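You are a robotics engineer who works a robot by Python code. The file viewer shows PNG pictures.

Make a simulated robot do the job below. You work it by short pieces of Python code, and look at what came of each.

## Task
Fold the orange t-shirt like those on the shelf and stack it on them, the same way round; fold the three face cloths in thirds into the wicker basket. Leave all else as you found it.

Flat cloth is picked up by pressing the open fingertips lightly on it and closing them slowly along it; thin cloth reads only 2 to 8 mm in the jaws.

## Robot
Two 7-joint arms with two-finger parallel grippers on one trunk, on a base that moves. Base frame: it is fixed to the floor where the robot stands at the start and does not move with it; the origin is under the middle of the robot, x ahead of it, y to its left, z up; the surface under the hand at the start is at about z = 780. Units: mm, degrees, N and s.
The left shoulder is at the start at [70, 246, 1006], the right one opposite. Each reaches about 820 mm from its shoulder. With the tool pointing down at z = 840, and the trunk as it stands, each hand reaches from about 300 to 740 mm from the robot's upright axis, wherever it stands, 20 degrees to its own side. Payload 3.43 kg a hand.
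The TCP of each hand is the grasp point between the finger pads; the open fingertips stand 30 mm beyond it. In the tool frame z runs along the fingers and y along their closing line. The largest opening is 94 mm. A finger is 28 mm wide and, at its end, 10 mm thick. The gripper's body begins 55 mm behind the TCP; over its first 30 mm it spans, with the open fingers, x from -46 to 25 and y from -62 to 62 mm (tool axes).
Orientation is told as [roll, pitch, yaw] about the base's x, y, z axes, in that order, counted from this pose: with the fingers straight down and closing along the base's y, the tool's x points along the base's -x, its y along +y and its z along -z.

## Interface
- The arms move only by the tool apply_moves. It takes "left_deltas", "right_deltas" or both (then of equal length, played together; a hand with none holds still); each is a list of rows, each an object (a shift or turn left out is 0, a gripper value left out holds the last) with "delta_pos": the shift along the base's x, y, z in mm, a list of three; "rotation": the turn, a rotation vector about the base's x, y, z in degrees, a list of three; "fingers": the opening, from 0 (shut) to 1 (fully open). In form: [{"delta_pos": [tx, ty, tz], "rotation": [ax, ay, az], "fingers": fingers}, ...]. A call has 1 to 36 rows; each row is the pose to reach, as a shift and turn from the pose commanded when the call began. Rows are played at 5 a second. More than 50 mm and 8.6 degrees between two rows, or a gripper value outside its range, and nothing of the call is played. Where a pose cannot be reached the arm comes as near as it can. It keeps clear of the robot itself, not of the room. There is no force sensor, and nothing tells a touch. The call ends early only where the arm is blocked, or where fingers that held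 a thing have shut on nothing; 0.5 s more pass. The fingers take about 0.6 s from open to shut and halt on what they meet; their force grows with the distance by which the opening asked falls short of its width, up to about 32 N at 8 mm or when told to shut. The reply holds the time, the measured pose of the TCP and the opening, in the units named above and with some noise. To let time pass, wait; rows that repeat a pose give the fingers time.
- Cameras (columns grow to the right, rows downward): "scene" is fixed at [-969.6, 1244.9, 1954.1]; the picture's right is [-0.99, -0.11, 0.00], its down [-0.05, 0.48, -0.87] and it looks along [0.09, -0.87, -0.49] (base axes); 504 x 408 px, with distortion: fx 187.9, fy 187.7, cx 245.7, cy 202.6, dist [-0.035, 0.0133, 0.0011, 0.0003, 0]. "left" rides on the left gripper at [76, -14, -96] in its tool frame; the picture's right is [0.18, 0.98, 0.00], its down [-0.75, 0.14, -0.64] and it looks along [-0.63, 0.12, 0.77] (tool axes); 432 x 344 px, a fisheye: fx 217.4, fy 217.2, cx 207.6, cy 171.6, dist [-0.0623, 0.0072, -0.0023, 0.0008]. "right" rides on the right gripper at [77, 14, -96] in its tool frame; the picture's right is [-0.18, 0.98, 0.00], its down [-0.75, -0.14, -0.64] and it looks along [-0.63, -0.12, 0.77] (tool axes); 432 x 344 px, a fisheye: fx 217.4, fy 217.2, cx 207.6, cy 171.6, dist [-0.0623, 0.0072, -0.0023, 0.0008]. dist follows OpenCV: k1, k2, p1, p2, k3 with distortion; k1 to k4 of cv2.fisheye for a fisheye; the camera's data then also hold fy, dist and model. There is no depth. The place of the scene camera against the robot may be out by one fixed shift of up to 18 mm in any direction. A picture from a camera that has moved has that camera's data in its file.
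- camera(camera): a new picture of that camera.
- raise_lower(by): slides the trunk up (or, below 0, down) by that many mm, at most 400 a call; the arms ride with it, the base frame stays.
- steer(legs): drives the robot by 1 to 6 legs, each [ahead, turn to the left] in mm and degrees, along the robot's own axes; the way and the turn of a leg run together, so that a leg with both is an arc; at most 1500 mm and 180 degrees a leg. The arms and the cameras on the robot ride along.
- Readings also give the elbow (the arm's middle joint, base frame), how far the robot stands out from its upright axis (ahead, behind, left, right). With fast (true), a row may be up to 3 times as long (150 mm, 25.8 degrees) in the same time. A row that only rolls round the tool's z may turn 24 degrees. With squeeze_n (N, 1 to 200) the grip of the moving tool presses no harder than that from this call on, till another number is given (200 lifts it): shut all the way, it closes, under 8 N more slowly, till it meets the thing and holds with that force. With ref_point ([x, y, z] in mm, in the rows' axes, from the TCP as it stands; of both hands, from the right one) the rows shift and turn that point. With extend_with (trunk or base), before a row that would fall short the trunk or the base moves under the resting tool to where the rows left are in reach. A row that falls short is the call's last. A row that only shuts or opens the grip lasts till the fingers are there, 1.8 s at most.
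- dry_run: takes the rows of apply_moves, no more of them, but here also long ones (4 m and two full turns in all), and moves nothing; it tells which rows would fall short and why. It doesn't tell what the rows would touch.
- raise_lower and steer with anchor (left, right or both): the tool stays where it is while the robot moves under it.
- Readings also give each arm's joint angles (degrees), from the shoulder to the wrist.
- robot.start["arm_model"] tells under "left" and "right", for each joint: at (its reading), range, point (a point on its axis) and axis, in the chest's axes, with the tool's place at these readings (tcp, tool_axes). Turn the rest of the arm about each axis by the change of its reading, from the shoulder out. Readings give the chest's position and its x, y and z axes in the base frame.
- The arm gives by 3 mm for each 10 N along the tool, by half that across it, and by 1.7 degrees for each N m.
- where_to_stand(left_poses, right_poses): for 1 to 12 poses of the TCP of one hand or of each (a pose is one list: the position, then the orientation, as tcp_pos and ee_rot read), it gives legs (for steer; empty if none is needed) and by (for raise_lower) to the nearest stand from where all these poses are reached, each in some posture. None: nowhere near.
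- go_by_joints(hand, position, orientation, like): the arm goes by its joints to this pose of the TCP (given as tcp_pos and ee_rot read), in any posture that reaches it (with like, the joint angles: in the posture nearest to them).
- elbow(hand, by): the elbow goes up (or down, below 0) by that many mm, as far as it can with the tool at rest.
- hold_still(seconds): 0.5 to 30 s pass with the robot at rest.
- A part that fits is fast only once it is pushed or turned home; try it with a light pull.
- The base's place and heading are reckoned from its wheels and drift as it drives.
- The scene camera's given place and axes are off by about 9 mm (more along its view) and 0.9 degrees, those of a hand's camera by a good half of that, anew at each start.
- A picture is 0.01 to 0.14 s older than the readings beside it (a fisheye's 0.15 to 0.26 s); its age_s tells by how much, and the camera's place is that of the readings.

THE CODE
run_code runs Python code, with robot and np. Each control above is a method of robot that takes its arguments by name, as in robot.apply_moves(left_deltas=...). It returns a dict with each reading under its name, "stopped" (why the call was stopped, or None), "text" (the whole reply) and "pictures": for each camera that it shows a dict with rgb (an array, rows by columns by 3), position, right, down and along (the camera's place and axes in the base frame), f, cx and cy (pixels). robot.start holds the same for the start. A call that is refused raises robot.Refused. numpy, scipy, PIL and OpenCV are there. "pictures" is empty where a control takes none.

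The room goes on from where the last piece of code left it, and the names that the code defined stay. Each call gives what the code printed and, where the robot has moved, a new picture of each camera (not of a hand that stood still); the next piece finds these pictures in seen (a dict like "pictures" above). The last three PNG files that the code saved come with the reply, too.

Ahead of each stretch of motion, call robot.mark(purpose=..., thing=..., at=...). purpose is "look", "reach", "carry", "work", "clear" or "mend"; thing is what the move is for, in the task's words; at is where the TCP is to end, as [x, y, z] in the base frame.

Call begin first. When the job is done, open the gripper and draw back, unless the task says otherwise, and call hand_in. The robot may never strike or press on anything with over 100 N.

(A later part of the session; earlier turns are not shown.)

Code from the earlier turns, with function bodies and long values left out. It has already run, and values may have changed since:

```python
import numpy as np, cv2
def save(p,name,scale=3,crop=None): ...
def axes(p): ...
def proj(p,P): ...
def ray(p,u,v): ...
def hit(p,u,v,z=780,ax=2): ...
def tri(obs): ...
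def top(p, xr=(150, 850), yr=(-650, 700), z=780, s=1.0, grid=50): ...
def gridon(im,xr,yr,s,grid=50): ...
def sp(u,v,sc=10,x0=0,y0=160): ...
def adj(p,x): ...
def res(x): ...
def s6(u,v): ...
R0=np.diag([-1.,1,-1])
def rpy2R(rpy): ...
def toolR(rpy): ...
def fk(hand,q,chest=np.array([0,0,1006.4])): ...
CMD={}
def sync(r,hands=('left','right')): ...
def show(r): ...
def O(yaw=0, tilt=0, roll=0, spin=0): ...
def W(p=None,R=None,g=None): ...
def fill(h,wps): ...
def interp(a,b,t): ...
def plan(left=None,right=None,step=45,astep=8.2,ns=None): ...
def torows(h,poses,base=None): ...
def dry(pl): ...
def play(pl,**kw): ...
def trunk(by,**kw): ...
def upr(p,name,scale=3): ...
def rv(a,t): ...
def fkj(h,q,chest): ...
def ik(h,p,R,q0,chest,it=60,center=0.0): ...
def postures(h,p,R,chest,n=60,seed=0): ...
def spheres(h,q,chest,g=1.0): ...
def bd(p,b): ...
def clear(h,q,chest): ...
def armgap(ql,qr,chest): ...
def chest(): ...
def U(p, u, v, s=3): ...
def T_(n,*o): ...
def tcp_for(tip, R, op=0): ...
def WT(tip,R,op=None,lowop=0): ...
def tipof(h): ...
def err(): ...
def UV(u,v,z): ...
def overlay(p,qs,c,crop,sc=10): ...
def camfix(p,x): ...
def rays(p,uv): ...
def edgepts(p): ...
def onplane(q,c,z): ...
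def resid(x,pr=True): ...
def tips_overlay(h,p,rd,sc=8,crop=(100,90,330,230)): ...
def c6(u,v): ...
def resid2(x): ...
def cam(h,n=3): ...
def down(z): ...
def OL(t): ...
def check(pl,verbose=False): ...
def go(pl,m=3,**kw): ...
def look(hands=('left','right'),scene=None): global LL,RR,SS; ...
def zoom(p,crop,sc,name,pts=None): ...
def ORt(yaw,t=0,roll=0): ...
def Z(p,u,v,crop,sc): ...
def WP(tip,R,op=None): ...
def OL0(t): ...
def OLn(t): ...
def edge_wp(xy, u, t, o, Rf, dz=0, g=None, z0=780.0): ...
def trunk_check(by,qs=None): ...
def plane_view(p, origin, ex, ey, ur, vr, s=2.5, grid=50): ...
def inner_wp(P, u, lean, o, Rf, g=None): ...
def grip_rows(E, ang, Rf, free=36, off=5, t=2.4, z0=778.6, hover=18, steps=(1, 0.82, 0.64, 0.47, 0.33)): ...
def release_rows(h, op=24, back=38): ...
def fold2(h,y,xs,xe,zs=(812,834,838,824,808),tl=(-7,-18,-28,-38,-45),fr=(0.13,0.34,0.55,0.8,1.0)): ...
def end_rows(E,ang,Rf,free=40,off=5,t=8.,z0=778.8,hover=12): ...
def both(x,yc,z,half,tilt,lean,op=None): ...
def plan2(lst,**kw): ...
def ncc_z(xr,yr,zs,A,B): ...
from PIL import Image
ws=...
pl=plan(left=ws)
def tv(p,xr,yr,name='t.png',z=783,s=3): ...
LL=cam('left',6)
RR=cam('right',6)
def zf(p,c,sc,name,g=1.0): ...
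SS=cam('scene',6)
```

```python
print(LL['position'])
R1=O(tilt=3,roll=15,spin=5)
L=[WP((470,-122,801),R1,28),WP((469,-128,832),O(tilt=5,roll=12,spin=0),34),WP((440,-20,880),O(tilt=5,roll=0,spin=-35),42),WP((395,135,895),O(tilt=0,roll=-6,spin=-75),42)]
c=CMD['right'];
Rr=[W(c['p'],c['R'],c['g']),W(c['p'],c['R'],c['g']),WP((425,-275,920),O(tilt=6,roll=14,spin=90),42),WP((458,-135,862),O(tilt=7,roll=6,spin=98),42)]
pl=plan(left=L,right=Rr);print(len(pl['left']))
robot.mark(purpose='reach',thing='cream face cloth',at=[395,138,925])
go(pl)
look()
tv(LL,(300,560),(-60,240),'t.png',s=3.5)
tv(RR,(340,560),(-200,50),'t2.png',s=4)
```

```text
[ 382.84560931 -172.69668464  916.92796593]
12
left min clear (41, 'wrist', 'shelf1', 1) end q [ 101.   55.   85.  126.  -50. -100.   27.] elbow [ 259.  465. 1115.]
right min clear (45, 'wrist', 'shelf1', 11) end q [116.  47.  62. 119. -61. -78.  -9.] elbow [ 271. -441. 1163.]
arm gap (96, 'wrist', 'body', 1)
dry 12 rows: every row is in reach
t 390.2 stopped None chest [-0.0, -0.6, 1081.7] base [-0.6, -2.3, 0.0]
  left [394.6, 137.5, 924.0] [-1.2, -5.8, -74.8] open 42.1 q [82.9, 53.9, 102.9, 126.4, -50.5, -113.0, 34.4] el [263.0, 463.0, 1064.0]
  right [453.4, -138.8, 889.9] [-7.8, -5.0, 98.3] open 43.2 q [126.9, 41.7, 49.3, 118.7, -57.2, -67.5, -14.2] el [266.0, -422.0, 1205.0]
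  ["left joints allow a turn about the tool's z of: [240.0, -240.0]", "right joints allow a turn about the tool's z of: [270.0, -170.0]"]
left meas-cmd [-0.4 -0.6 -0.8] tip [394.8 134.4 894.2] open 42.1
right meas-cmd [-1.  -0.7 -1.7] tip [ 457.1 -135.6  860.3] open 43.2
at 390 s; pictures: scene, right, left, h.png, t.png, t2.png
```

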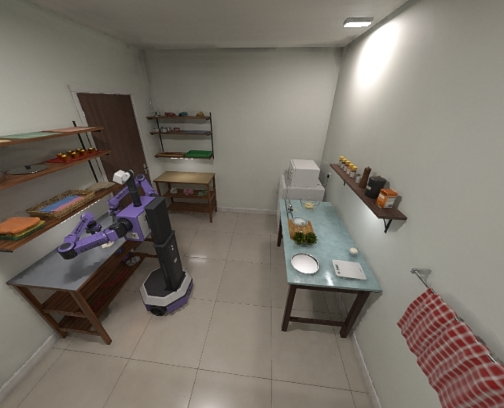

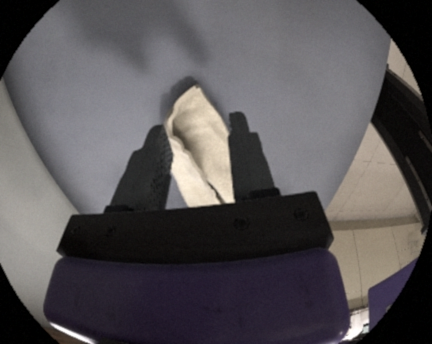

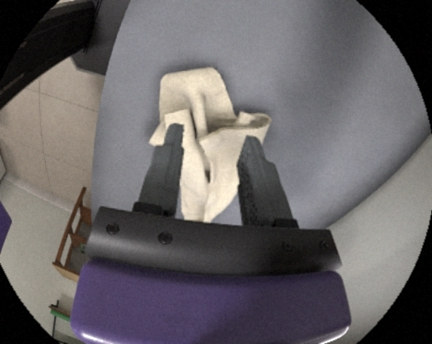

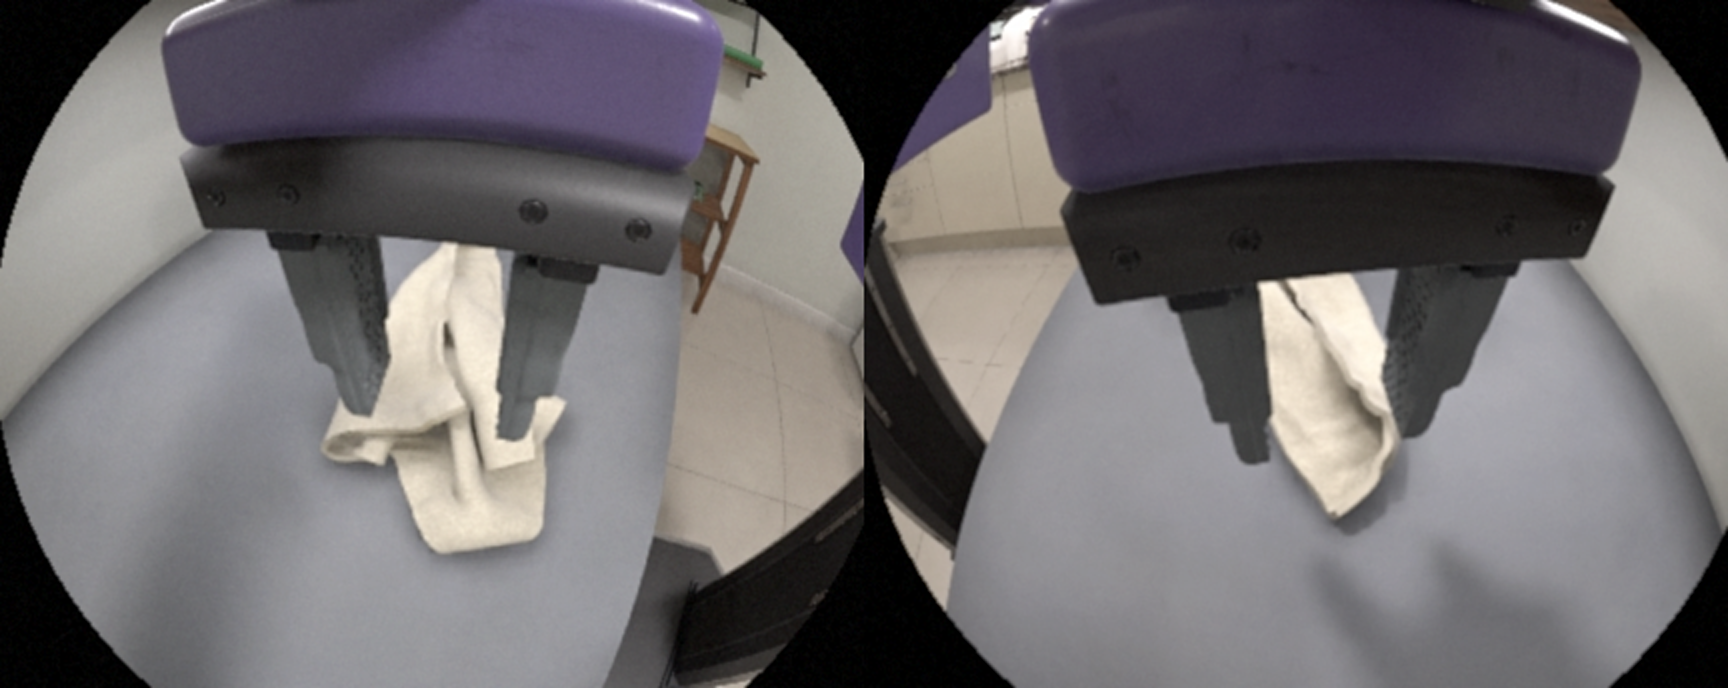

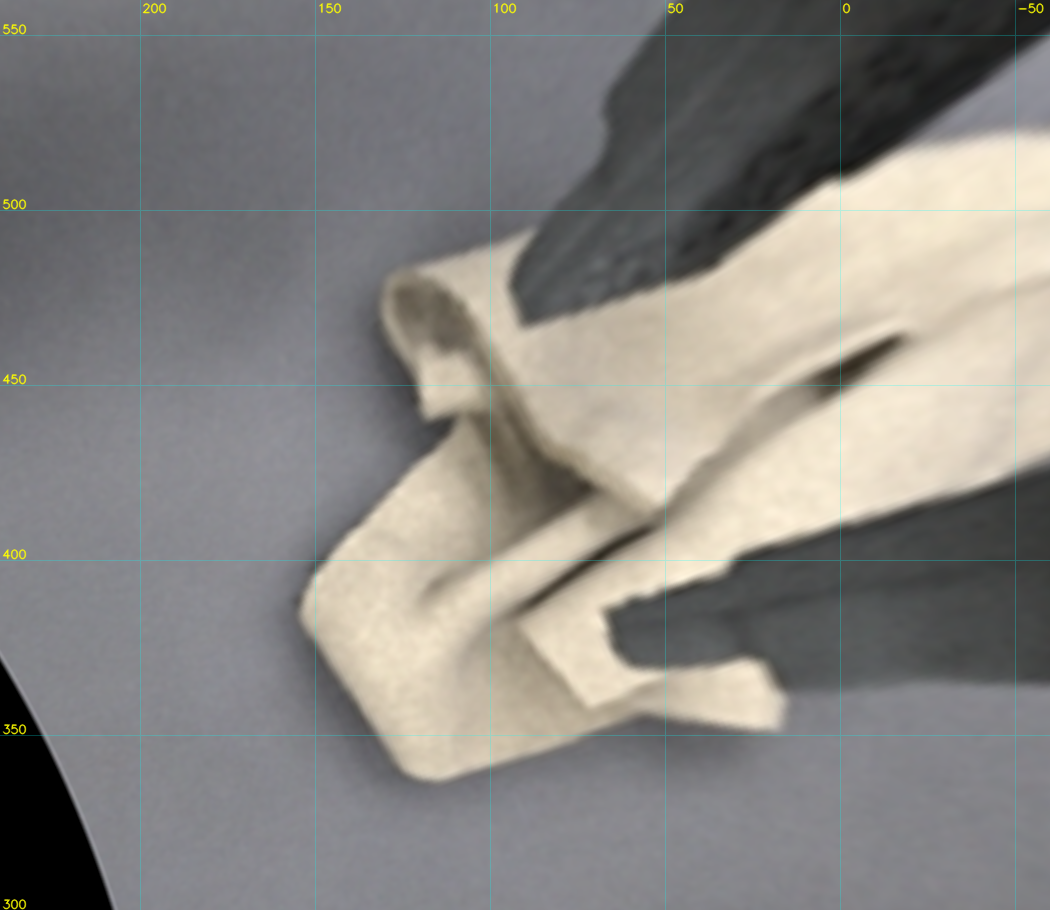

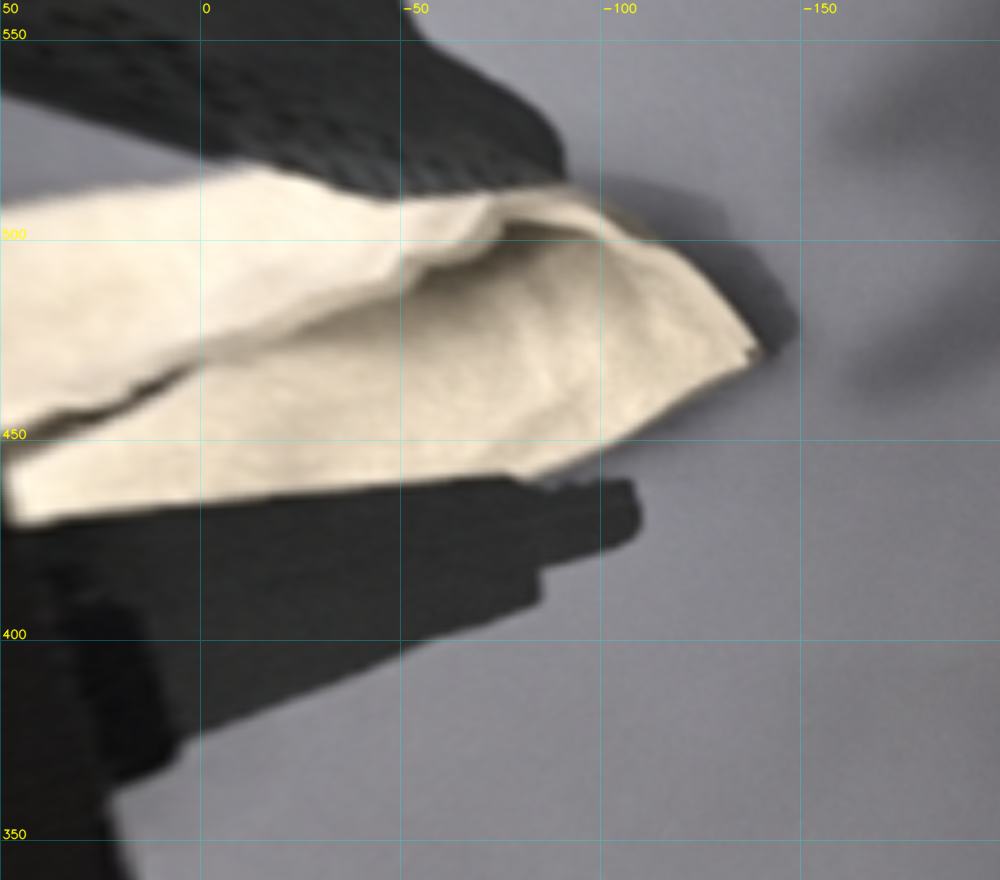

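```python
L1=cam('left',6);print(L1['position'])
zf(L1,(150,170,300,290),9,'z.png',2.2)
def tri2(c1,p1,c2,p2):
    c1,p1,c2,p2=map(lambda a:np.array(a,float),(c1,p1,c2,p2))
    d1=(p1-c1)/np.linalg.norm(p1-c1);d2=(p2-c2)/np.linalg.norm(p2-c2)
    s=np.linalg.lstsq(np.c_[d1,-d2],c2-c1,rcond=None)[0]
    a=c1+s[0]*d1;b=c2+s[1]*d2
    return ((a+b)/2).round(1),round(np.linalg.norm(a-b),1)
c0=[382.8,-172.7,916.9]
print('B',tri2(c0,(351,172,783),L1['position'],(358,72,783)))
print('D',tri2(c0,(411,168,783),L1['position'],(412,52,783)))
print('near bunch',tri2(c0,(356,100,783),L1['position'],(352,17,783)))
print(RR['position'])
```

```text
[ 355.57952167  223.23679964 1017.00011686]
B (array([358. ,  92.1, 814. ]), np.float64(0.7))
D (array([403.5,  77.9, 818.4]), np.float64(0.1))
near bunch (array([357. ,  42.6, 811.4]), np.float64(9.2))
[ 430.50822905 -223.26696487  976.59066395]
at 390 s; pictures: z.png
```

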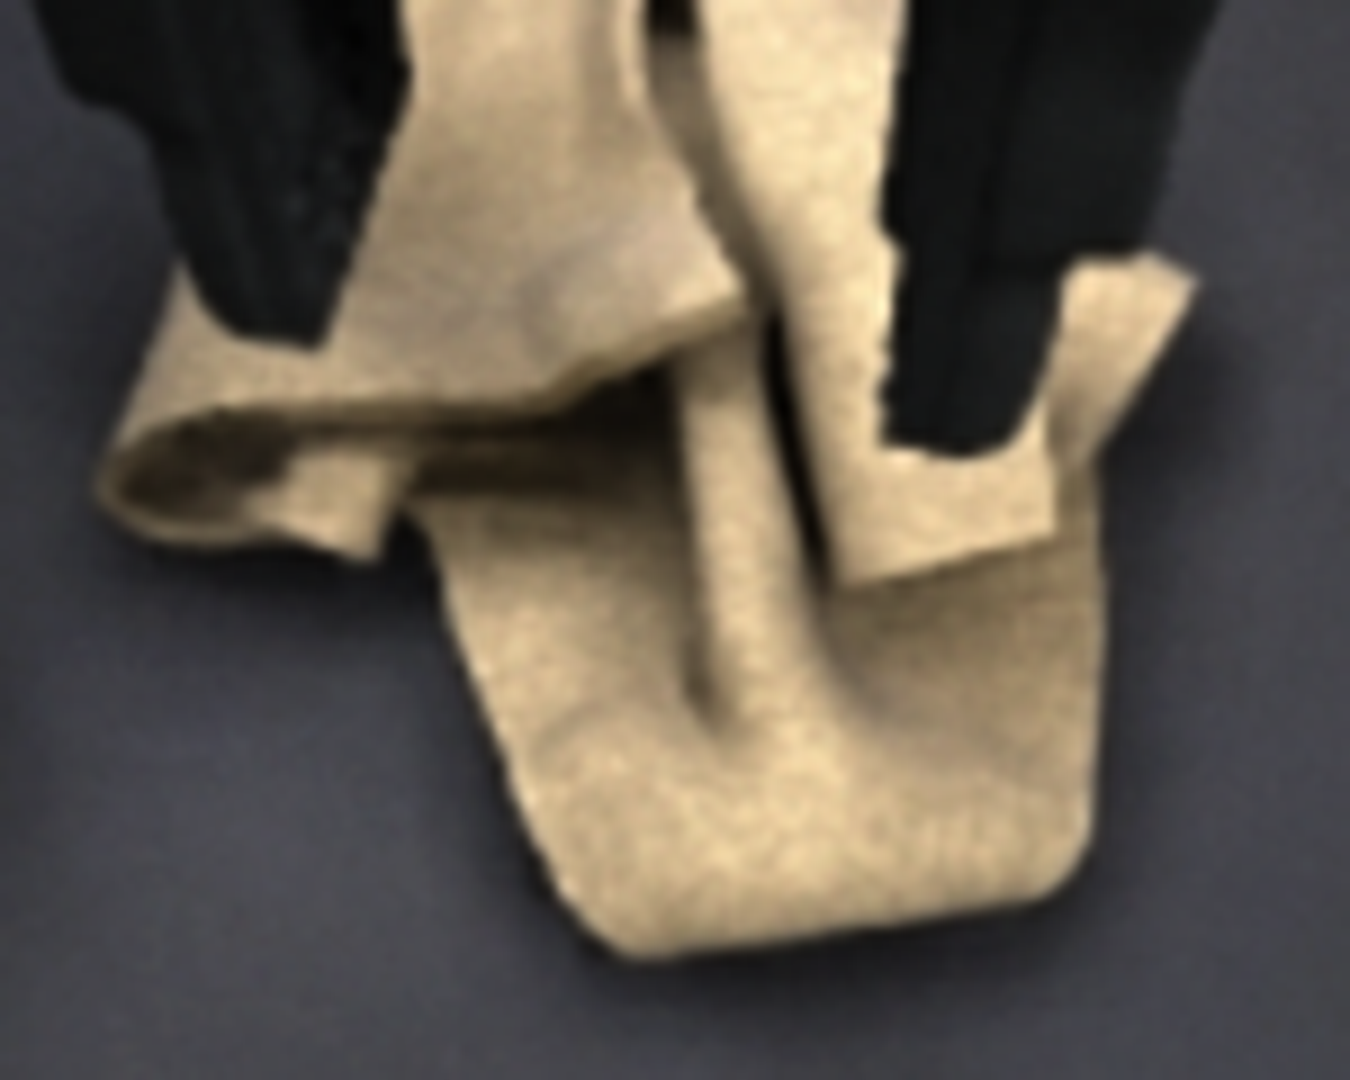

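```python
RB=O(yaw=25.5,tilt=35,spin=-90);TB=RB.as_matrix()@R0;print(TB.round(2))
Bp=np.array([358,92,0.]);es=np.array([.9026,.4305,0]);ea=np.array([.4305,-.9026,0]);ez=np.array([0,0,1.])
def scoop(s,z,o,a=11,back=0,g=None):
    n=TB[:,1]*np.sign(TB[2,1])
    tip=Bp+s*es+a*ea+z*ez+n*o/2-back*TB[:,2]
    return WP(tip,RB,o if g is None else g)
rA=grip_rows((460,-121),207,O(spin=117),free=35,off=7,t=2.5,z0=779.0,hover=34)
pl=plan(left=[scoop(-12,803,30,back=26)],right=[rA[0]]);print(len(pl['left']))
robot.mark(purpose='reach',thing='cream face cloth',at=list(pl['left'][-1]['p']))
RR0=RR
go(pl)
look()
tv(RR,(400,560),(-190,-30),'t2.png',s=6)
zf(LL,(140,150,290,290),8,'z.png',1.6)
print(LL['position'],RR['position'])
```

```text
[[-0.43  0.74  0.52]
 [ 0.9   0.35  0.25]
 [-0.    0.57 -0.82]]
5
left min clear (87, 'body', 'table', 4) end q [ 104.   19.   68.  137.  -74. -119.   95.] elbow [ 347.  312. 1140.]
right min clear (36, 'wrist', 'shelf1', 2) end q [115.  33.  54. 108. -57. -72. -31.] elbow [ 310. -383. 1175.]
arm gap (131, 'body', 'wrist', 4)
dry 5 rows: every row is in reach
t 391.9 stopped None chest [0.2, 0.2, 1082.8] base [-0.6, -2.3, 0.0]
  left [334.3, 68.8, 856.5] [35.3, 0.4, -64.7] open 29.2 q [94.8, 21.1, 72.5, 136.6, -72.5, -131.0, 98.7] el [350.0, 324.0, 1097.0]
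  right [470.6, -115.0, 843.1] [-2.8, 0.0, 116.7] open 43.2 q [116.5, 31.7, 52.0, 108.3, -56.5, -70.5, -31.3] el [310.0, -379.0, 1182.0]
  ["left joints allow a turn about the tool's z of: [280.0, -80.0]", "right joints allow a turn about the tool's z of: [270.0, -150.0]"]
left meas-cmd [ 0.3  0.4 -1. ] tip [349.9  76.4 832. ] open 29.2
right meas-cmd [-0.6  0.3 -1.4] tip [ 471.9 -114.3  813.1] open 43.2
[233.29318076 112.10368892 929.82454906] [ 479.08304601 -191.50210489  939.1336789 ]
at 392 s; pictures: scene, right, left, h.png, t2.png, z.png
```

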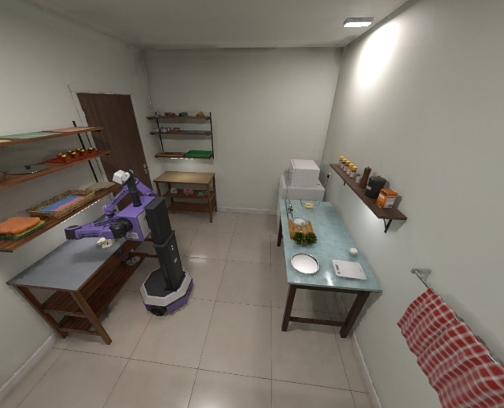

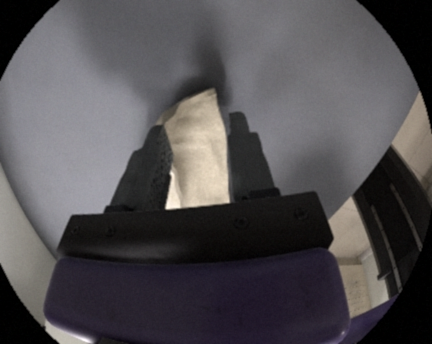

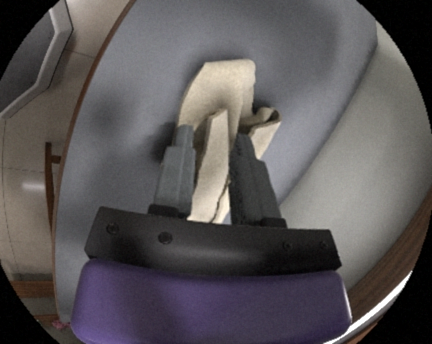

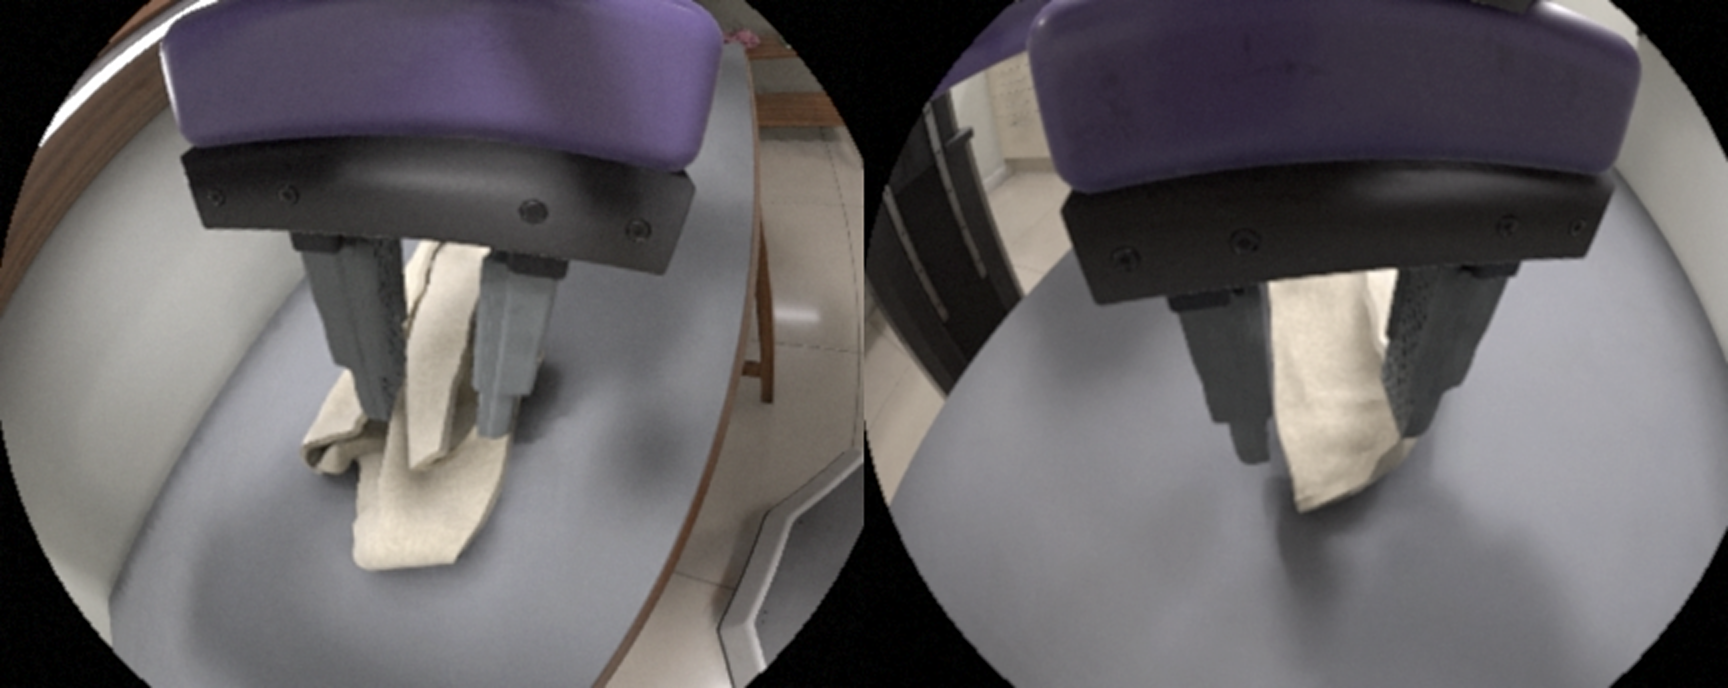

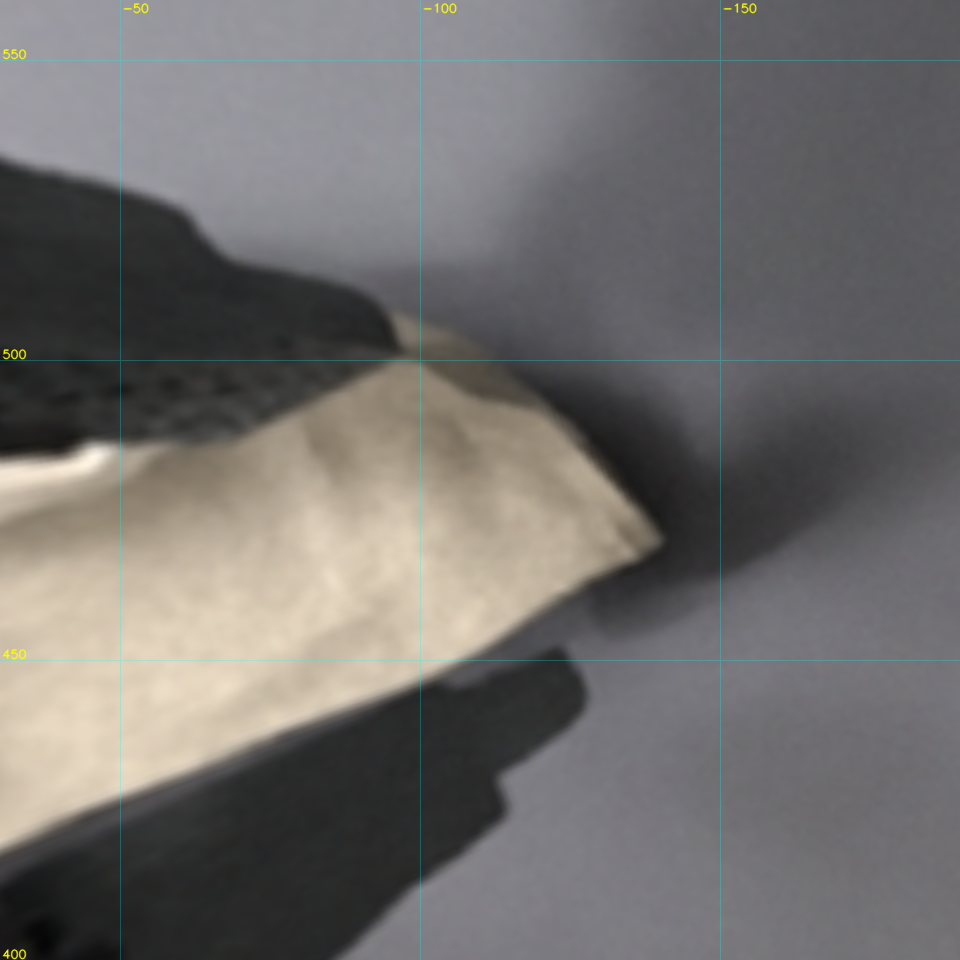

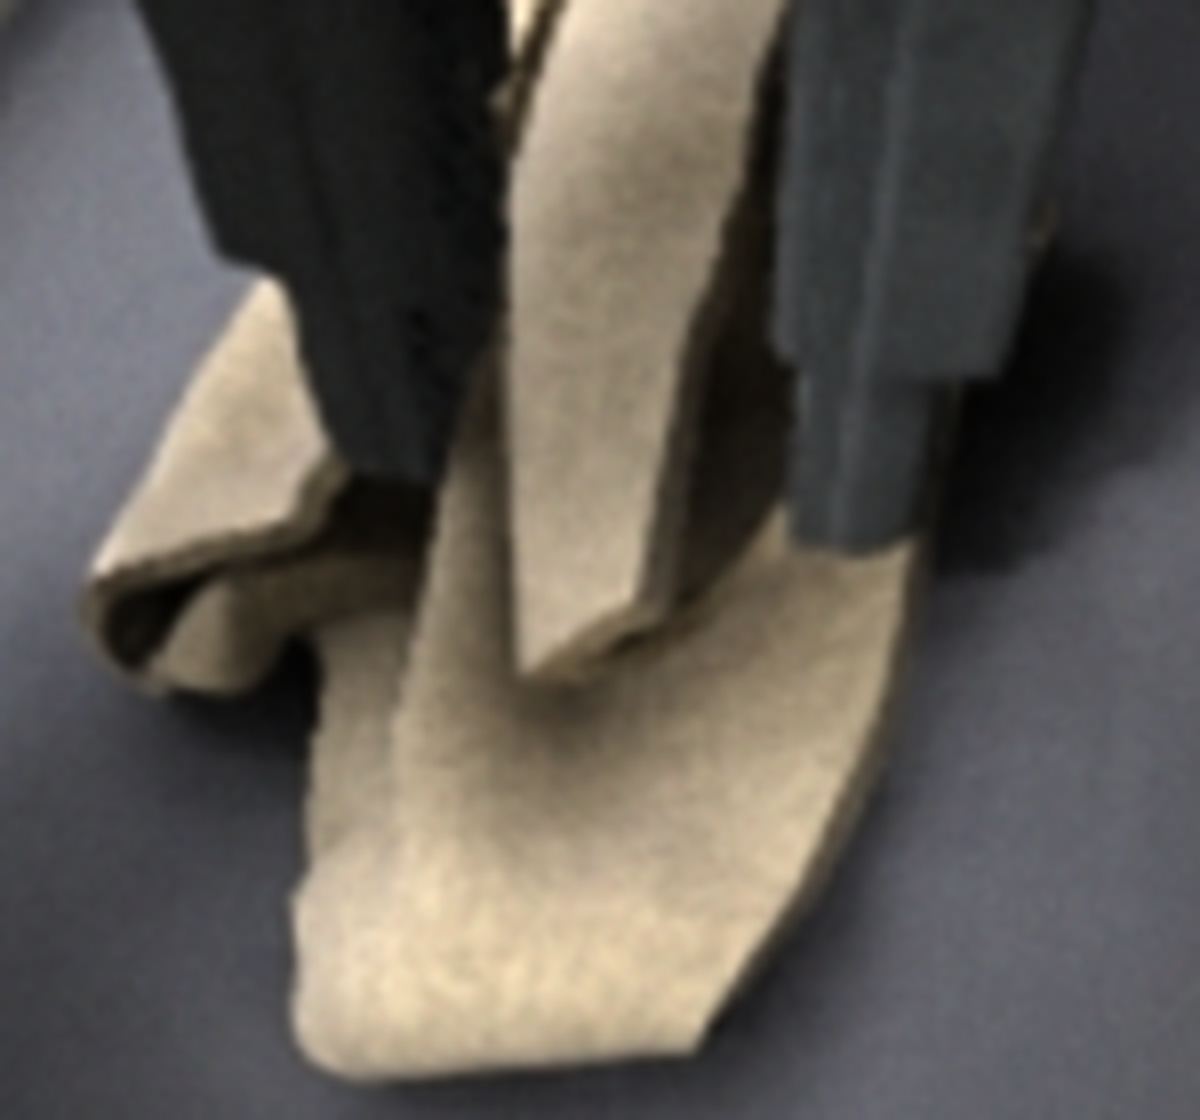

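```python
def px(p,X,Y,x0,y0,sc,z=783):
    u=431-(x0+(X+.5)/sc-.5);v=343-(y0+(Y+.5)/sc-.5)
    return np.array(hit(p,u,v,z))
for nm,a,b in [('B',(1052,527),(637,600)),('far',(845,587),(522,675)),('tailL',(630,958),(330,1070)),('tailR',(1060,890),(698,1050)),('D',(748,292),(497,98))]:
    P,e=tri2(L1['position'],px(L1,*a,150,170,9),LL['position'],px(LL,*b,140,150,8))
    print(nm,P,e,'s',((P-Bp)@es).round(1),'a',((P-Bp)@ea).round(1))
print('A',tri2(RR0['position'],(472,-140.5,783),RR['position'],(470,-140.5,783)))
print('AD',tri2(RR0['position'],(505,-73,783),RR['position'],(485,-46,783)))
```

```text
B [358.1  90.7 813.1] 0.4 s -0.5 a 1.2
far [379.6 102.3 801.3] 0.8 s 23.9 a 0.0
tailL [383.1 155.8 790.2] 1.2 s 50.1 a -46.8
tailR [338.8 127.2 792. ] 0.4 s -2.2 a -40.0
D [408.7  57.2 818.6] 33.1 s 30.8 a 53.2
A (array([ 470.5, -143. ,  789.6]), np.float64(0.7))
AD (array([ 480.1, -122.8,  856.7]), np.float64(12.4))
at 392 s; pictures: none, as the robot has not moved
```

```python
rA=grip_rows((460,-123),208,O(spin=118),free=35,off=7,t=2.5,z0=779.0,hover=10)
Lw=[scoop(-12,803,30,a=12,back=8),scoop(-11,802.5,30,a=12),scoop(-4,802,26,a=12),scoop(2,801.5,23,a=12),scoop(7,801,19,a=12),scoop(10,800.5,15,a=12),scoop(13,800,4,a=12,g=0)]
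Lw[-1]['g']=0.
pl=plan(left=Lw,right=rA);print(len(pl['left']),len(rA))
robot.mark(purpose='reach',thing='cream face cloth',at=list(pl['left'][-1]['p']))
go(pl)
look()
```

```text
7 7
left min clear (55, 'body', 'table', 6) end q [ 104.   20.   60.  133.  -85. -110.   89.] elbow [ 347.  319. 1136.]
right min clear (55, 'wrist', 'shelf1', 6) end q [110.  29.  53. 102. -59. -69. -34.] elbow [ 325. -364. 1158.]
arm gap (125, 'body', 'wrist', 1)
dry 7 rows: every row is in reach
t 394.9 stopped None chest [-2.3, -0.6, 1083.3] base [-0.6, -2.3, 0.0]
  left [360.7, 79.4, 825.6] [35.4, 0.4, -64.5] open 2.4 q [87.7, 25.9, 71.1, 132.8, -84.1, -128.2, 90.3] el [342.0, 347.0, 1063.0]
  right [484.6, -109.9, 814.5] [-2.3, 0.0, 117.7] open 6.2 q [111.3, 28.5, 51.9, 102.4, -58.1, -68.7, -34.3] el [324.0, -364.0, 1163.0]
  ["left joints allow a turn about the tool's z of: [270.0, -80.0]", "right joints allow a turn about the tool's z of: [270.0, -150.0]"]
left meas-cmd [-0.1 -0.7 -0.1] tip [376.3  87.  801.1] open 2.4
right meas-cmd [-3.4 -1.8  3.6] tip [ 485.7 -109.3  784.5] open 6.2
at 395 s; pictures: scene, right, left, h.png
```

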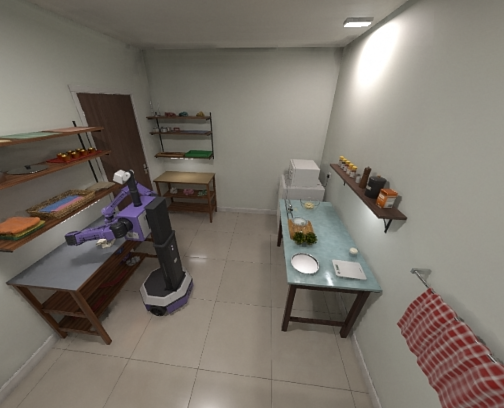

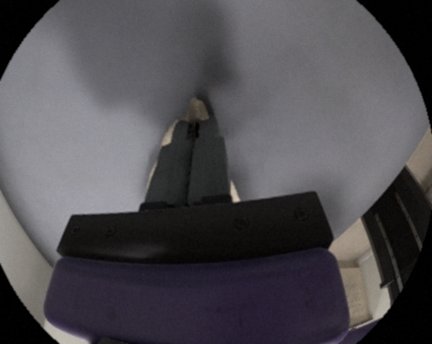

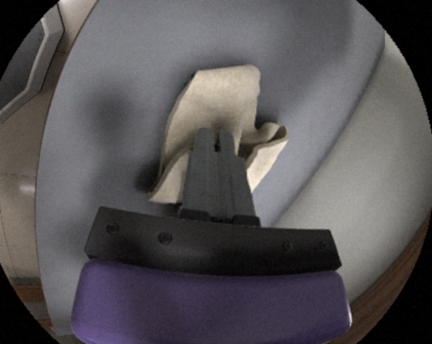

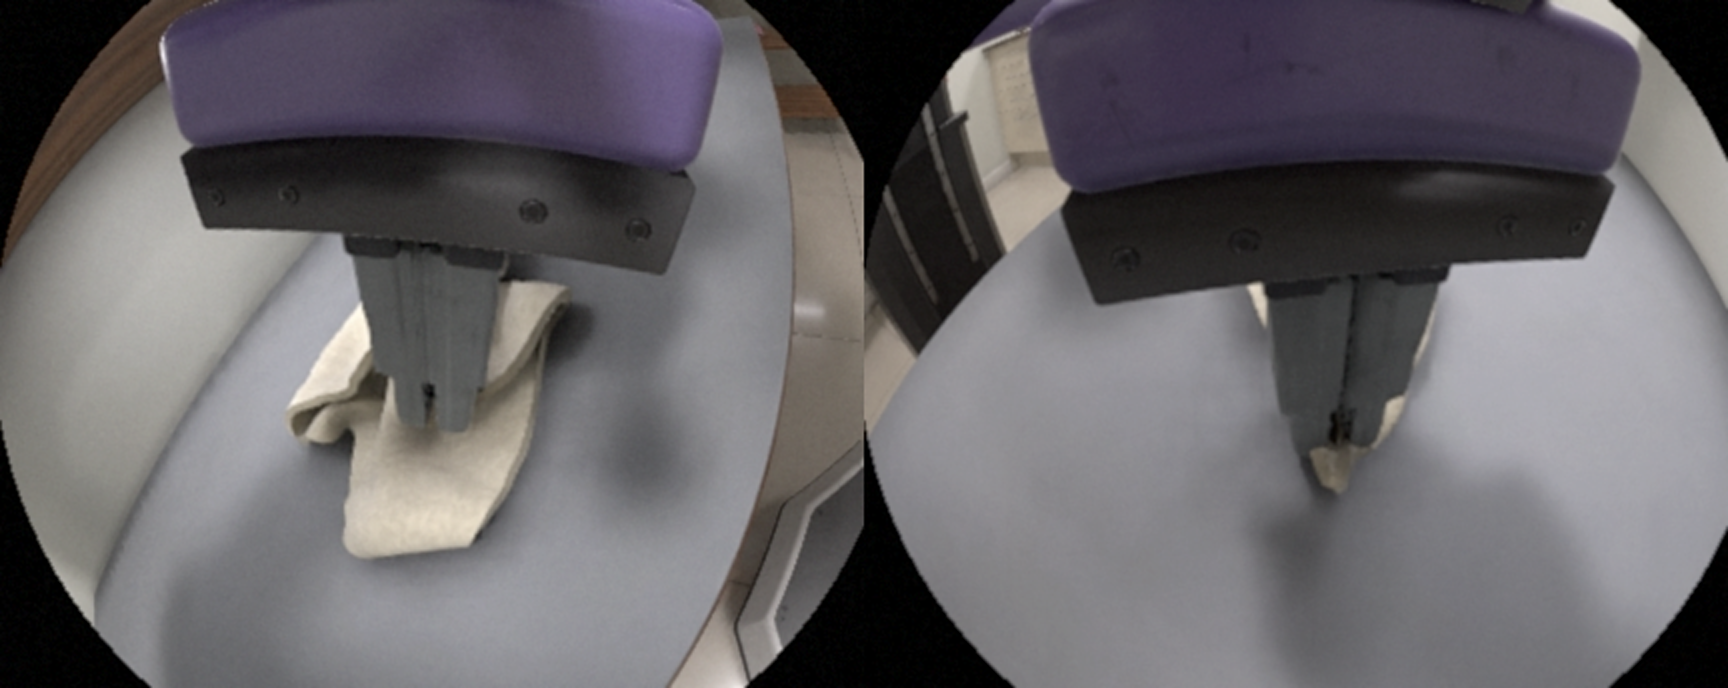

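```python
L=[WP((370,93,845),O(yaw=21,tilt=27,spin=-90)),WP((348,116,950),O(yaw=10,tilt=13,spin=-90)),WP((325,135,1070),O(tilt=3,spin=-90))]
Rr=[WP((466,-109,832),O(tilt=8,spin=113)),WP((400,-104,942),O(tilt=8,spin=101)),WP((325,-96,1066),O(tilt=3,spin=90))]
pl=plan(left=L,right=Rr);print(len(pl['left']))
robot.mark(purpose='work',thing='cream face cloth',at=list(pl['left'][-1]['p']))
go(pl)
look(scene=(80,180,160,260))
```

```text
9
left min clear (84, 'body', 'table', 0) end q [ 131.   51.   89.  126.  -12. -122.   30.] elbow [ 225.  451. 1217.]
right min clear (48, 'wrist', 'shelf1', 0) end q [ 149.   40.   71.  123.  -12. -104.   16.] elbow [ 200. -412. 1283.]
arm gap (97, 'wrist', 'wrist', 3)
dry 9 rows: every row is in reach
t 398.2 stopped None chest [0.0, -0.0, 1082.5] base [-0.6, -2.3, 0.0]
  left [323.1, 134.7, 1098.7] [3.3, 0.4, -90.1] open 2.4 q [116.1, 49.2, 104.3, 126.2, -8.7, -133.9, 42.8] el [256.0, 447.0, 1182.0]
  right [323.0, -95.9, 1094.9] [-3.1, 0.2, 90.0] open 5.9 q [155.4, 38.3, 65.2, 123.4, -10.6, -99.5, 11.3] el [183.0, -404.0, 1299.0]
  ["left joints allow a turn about the tool's z of: [240.0, -170.0]", "right joints allow a turn about the tool's z of: [170.0, -250.0]"]
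left meas-cmd [-0.3 -0.3 -1.3] tip [ 324.8  134.9 1068.8] open 2.4
right meas-cmd [-0.4  0.1 -1.1] tip [ 324.6  -96.  1064.9] open 5.9
at 404 s; pictures: scene, right, left, h.png, s.png
```

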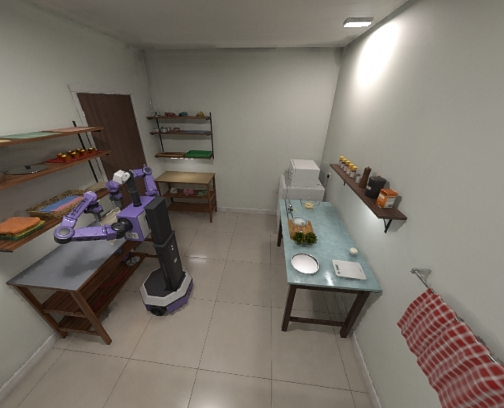

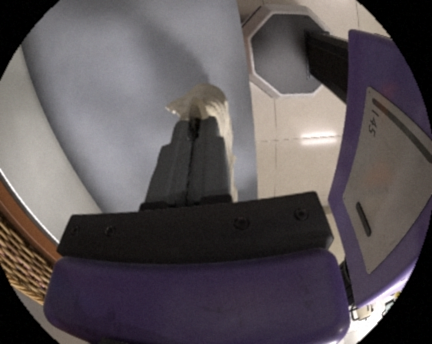

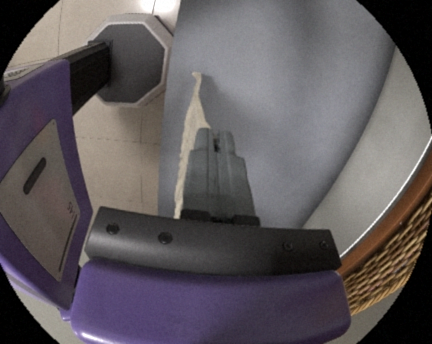

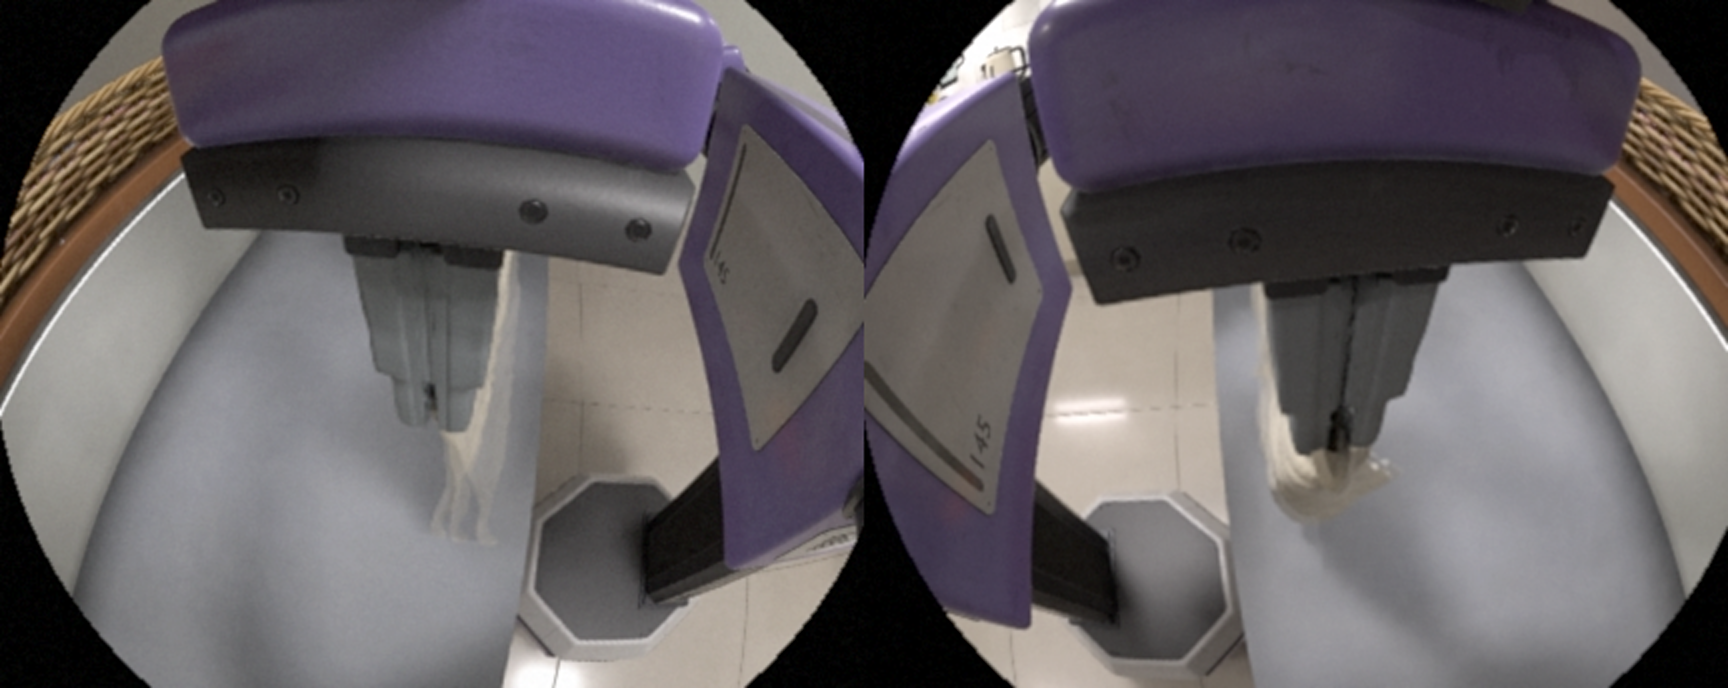

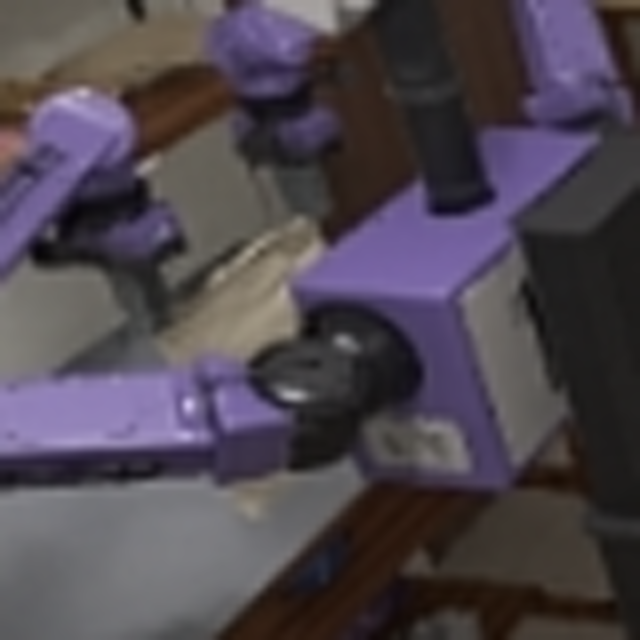

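```python
LL=cam('left',4);RR=cam('right',4);SS=cam('scene',8)
zf(LL,(170,110,290,290),6,'z.png',1.0)
zf(RR,(170,120,290,290),7,'z2.png',1.0)
save(SS,'s.png',20,(88,195,135,255))
print(RR['position'],LL['position'])
```

```text
[ 296.00329677 -167.73393547 1190.97662986] [ 300.25212336  217.2898204  1199.50729479]
at 404 s; pictures: z.png, z2.png, s.png
```

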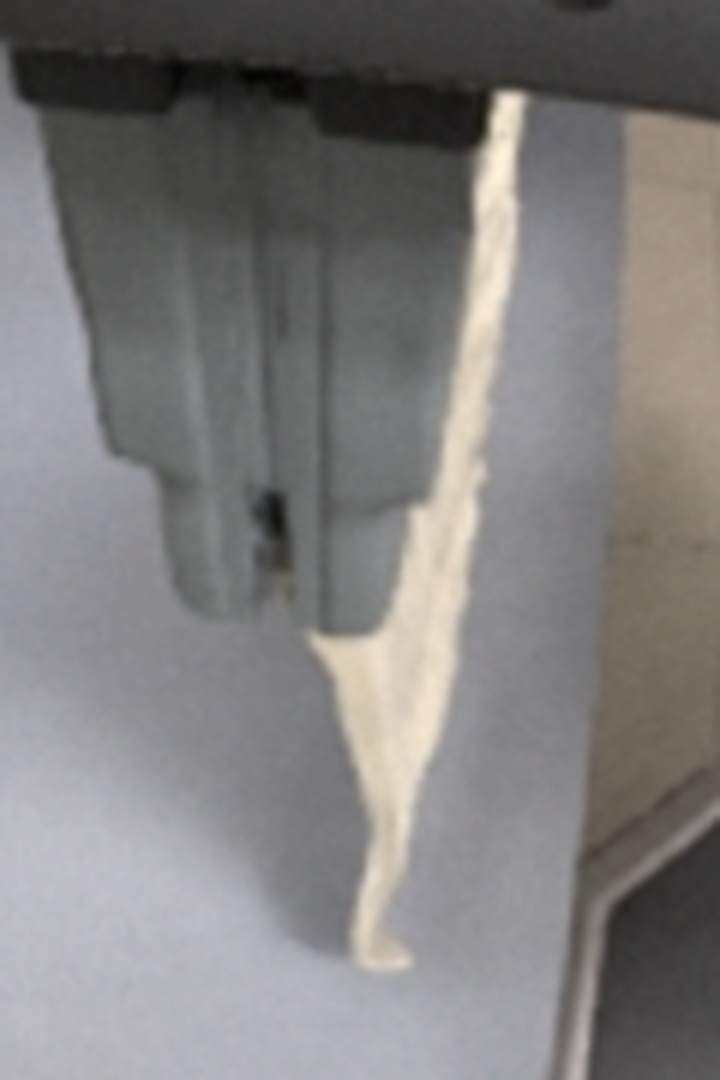

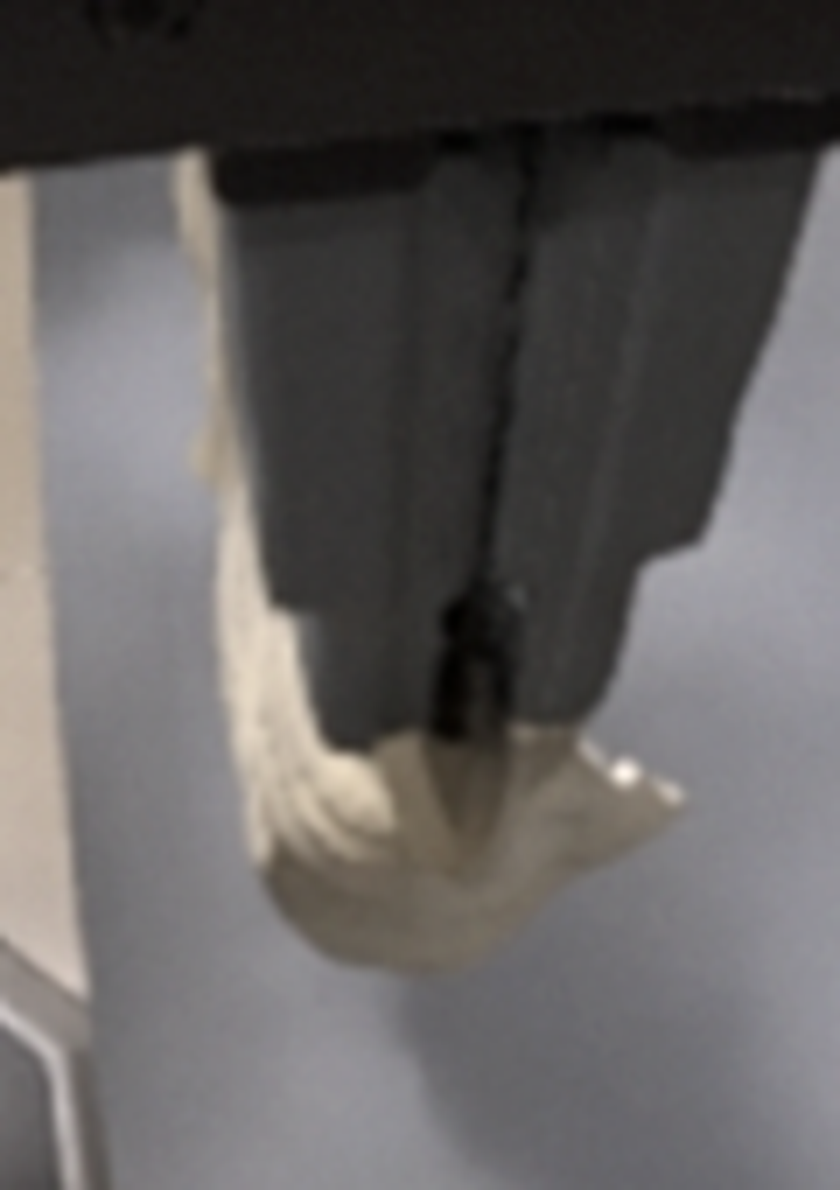

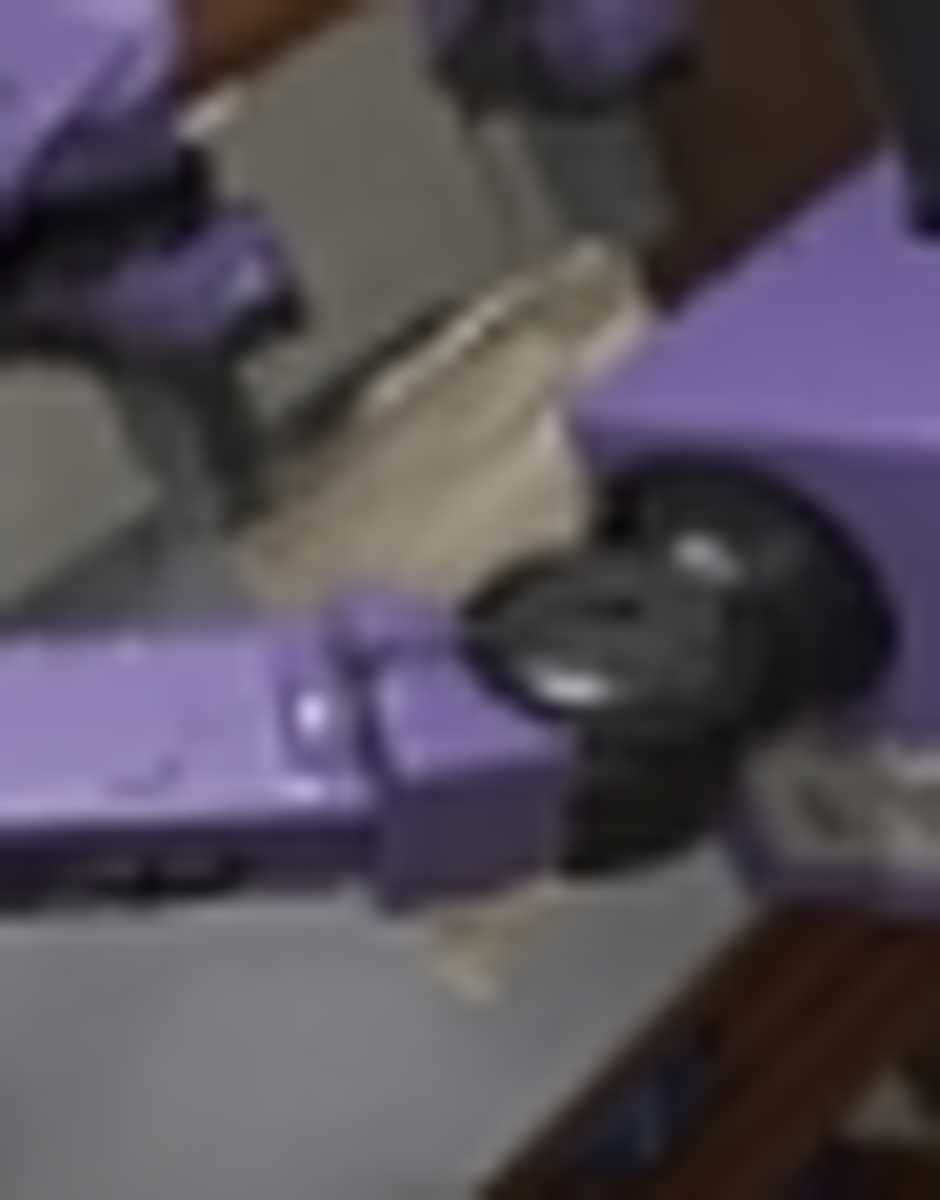

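```python
pl=plan(left=[WP((325,138,1066),O(tilt=4,spin=-90))],right=[WP((325,-102,1050),O(tilt=4,roll=-3,spin=90))])
go(pl)
RR=cam('right',3);LL=cam('left',3);SS=cam('scene',6)
zf(LL,(170,110,290,290),6,'z.png',1.0)
zf(RR,(170,120,290,290),7,'z2.png',1.0)
save(SS,'s.png',20,(88,195,135,255))
```

```text
left min clear (154, 'body', 'shelf1', 0) end q [ 119.   51.  102.  127.  -11. -131.   39.] elbow [ 247.  453. 1186.]
right min clear (151, 'body', 'shelf1', 0) end q [ 152.   39.   67.  125.  -14. -101.   15.] elbow [ 195. -405. 1292.]
arm gap (105, 'wrist', 'wrist', 0)
dry 1 rows: every row is in reach
t 405.3 stopped None chest [0.2, -0.0, 1082.5] base [-0.6, -2.3, 0.0]
  left [322.9, 136.7, 1094.9] [4.1, 0.2, -90.0] open 2.4 q [115.5, 50.1, 104.7, 127.5, -10.1, -133.2, 42.5] el [254.0, 450.0, 1179.0]
  right [322.4, -99.9, 1078.9] [-3.8, 2.4, 89.5] open 5.9 q [155.4, 37.6, 63.9, 125.6, -13.3, -98.0, 12.2] el [184.0, -402.0, 1300.0]
  ["left joints allow a turn about the tool's z of: [240.0, -170.0]", "right joints allow a turn about the tool's z of: [170.0, -250.0]"]
left meas-cmd [-0.  -1.3 -1. ] tip [ 325.   136.8 1065. ] open 2.4
right meas-cmd [-0.5  0.5 -1. ] tip [ 324.4 -101.2 1049. ] open 5.9
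at 408 s; pictures: scene, right, left, z.png, z2.png, s.png
```

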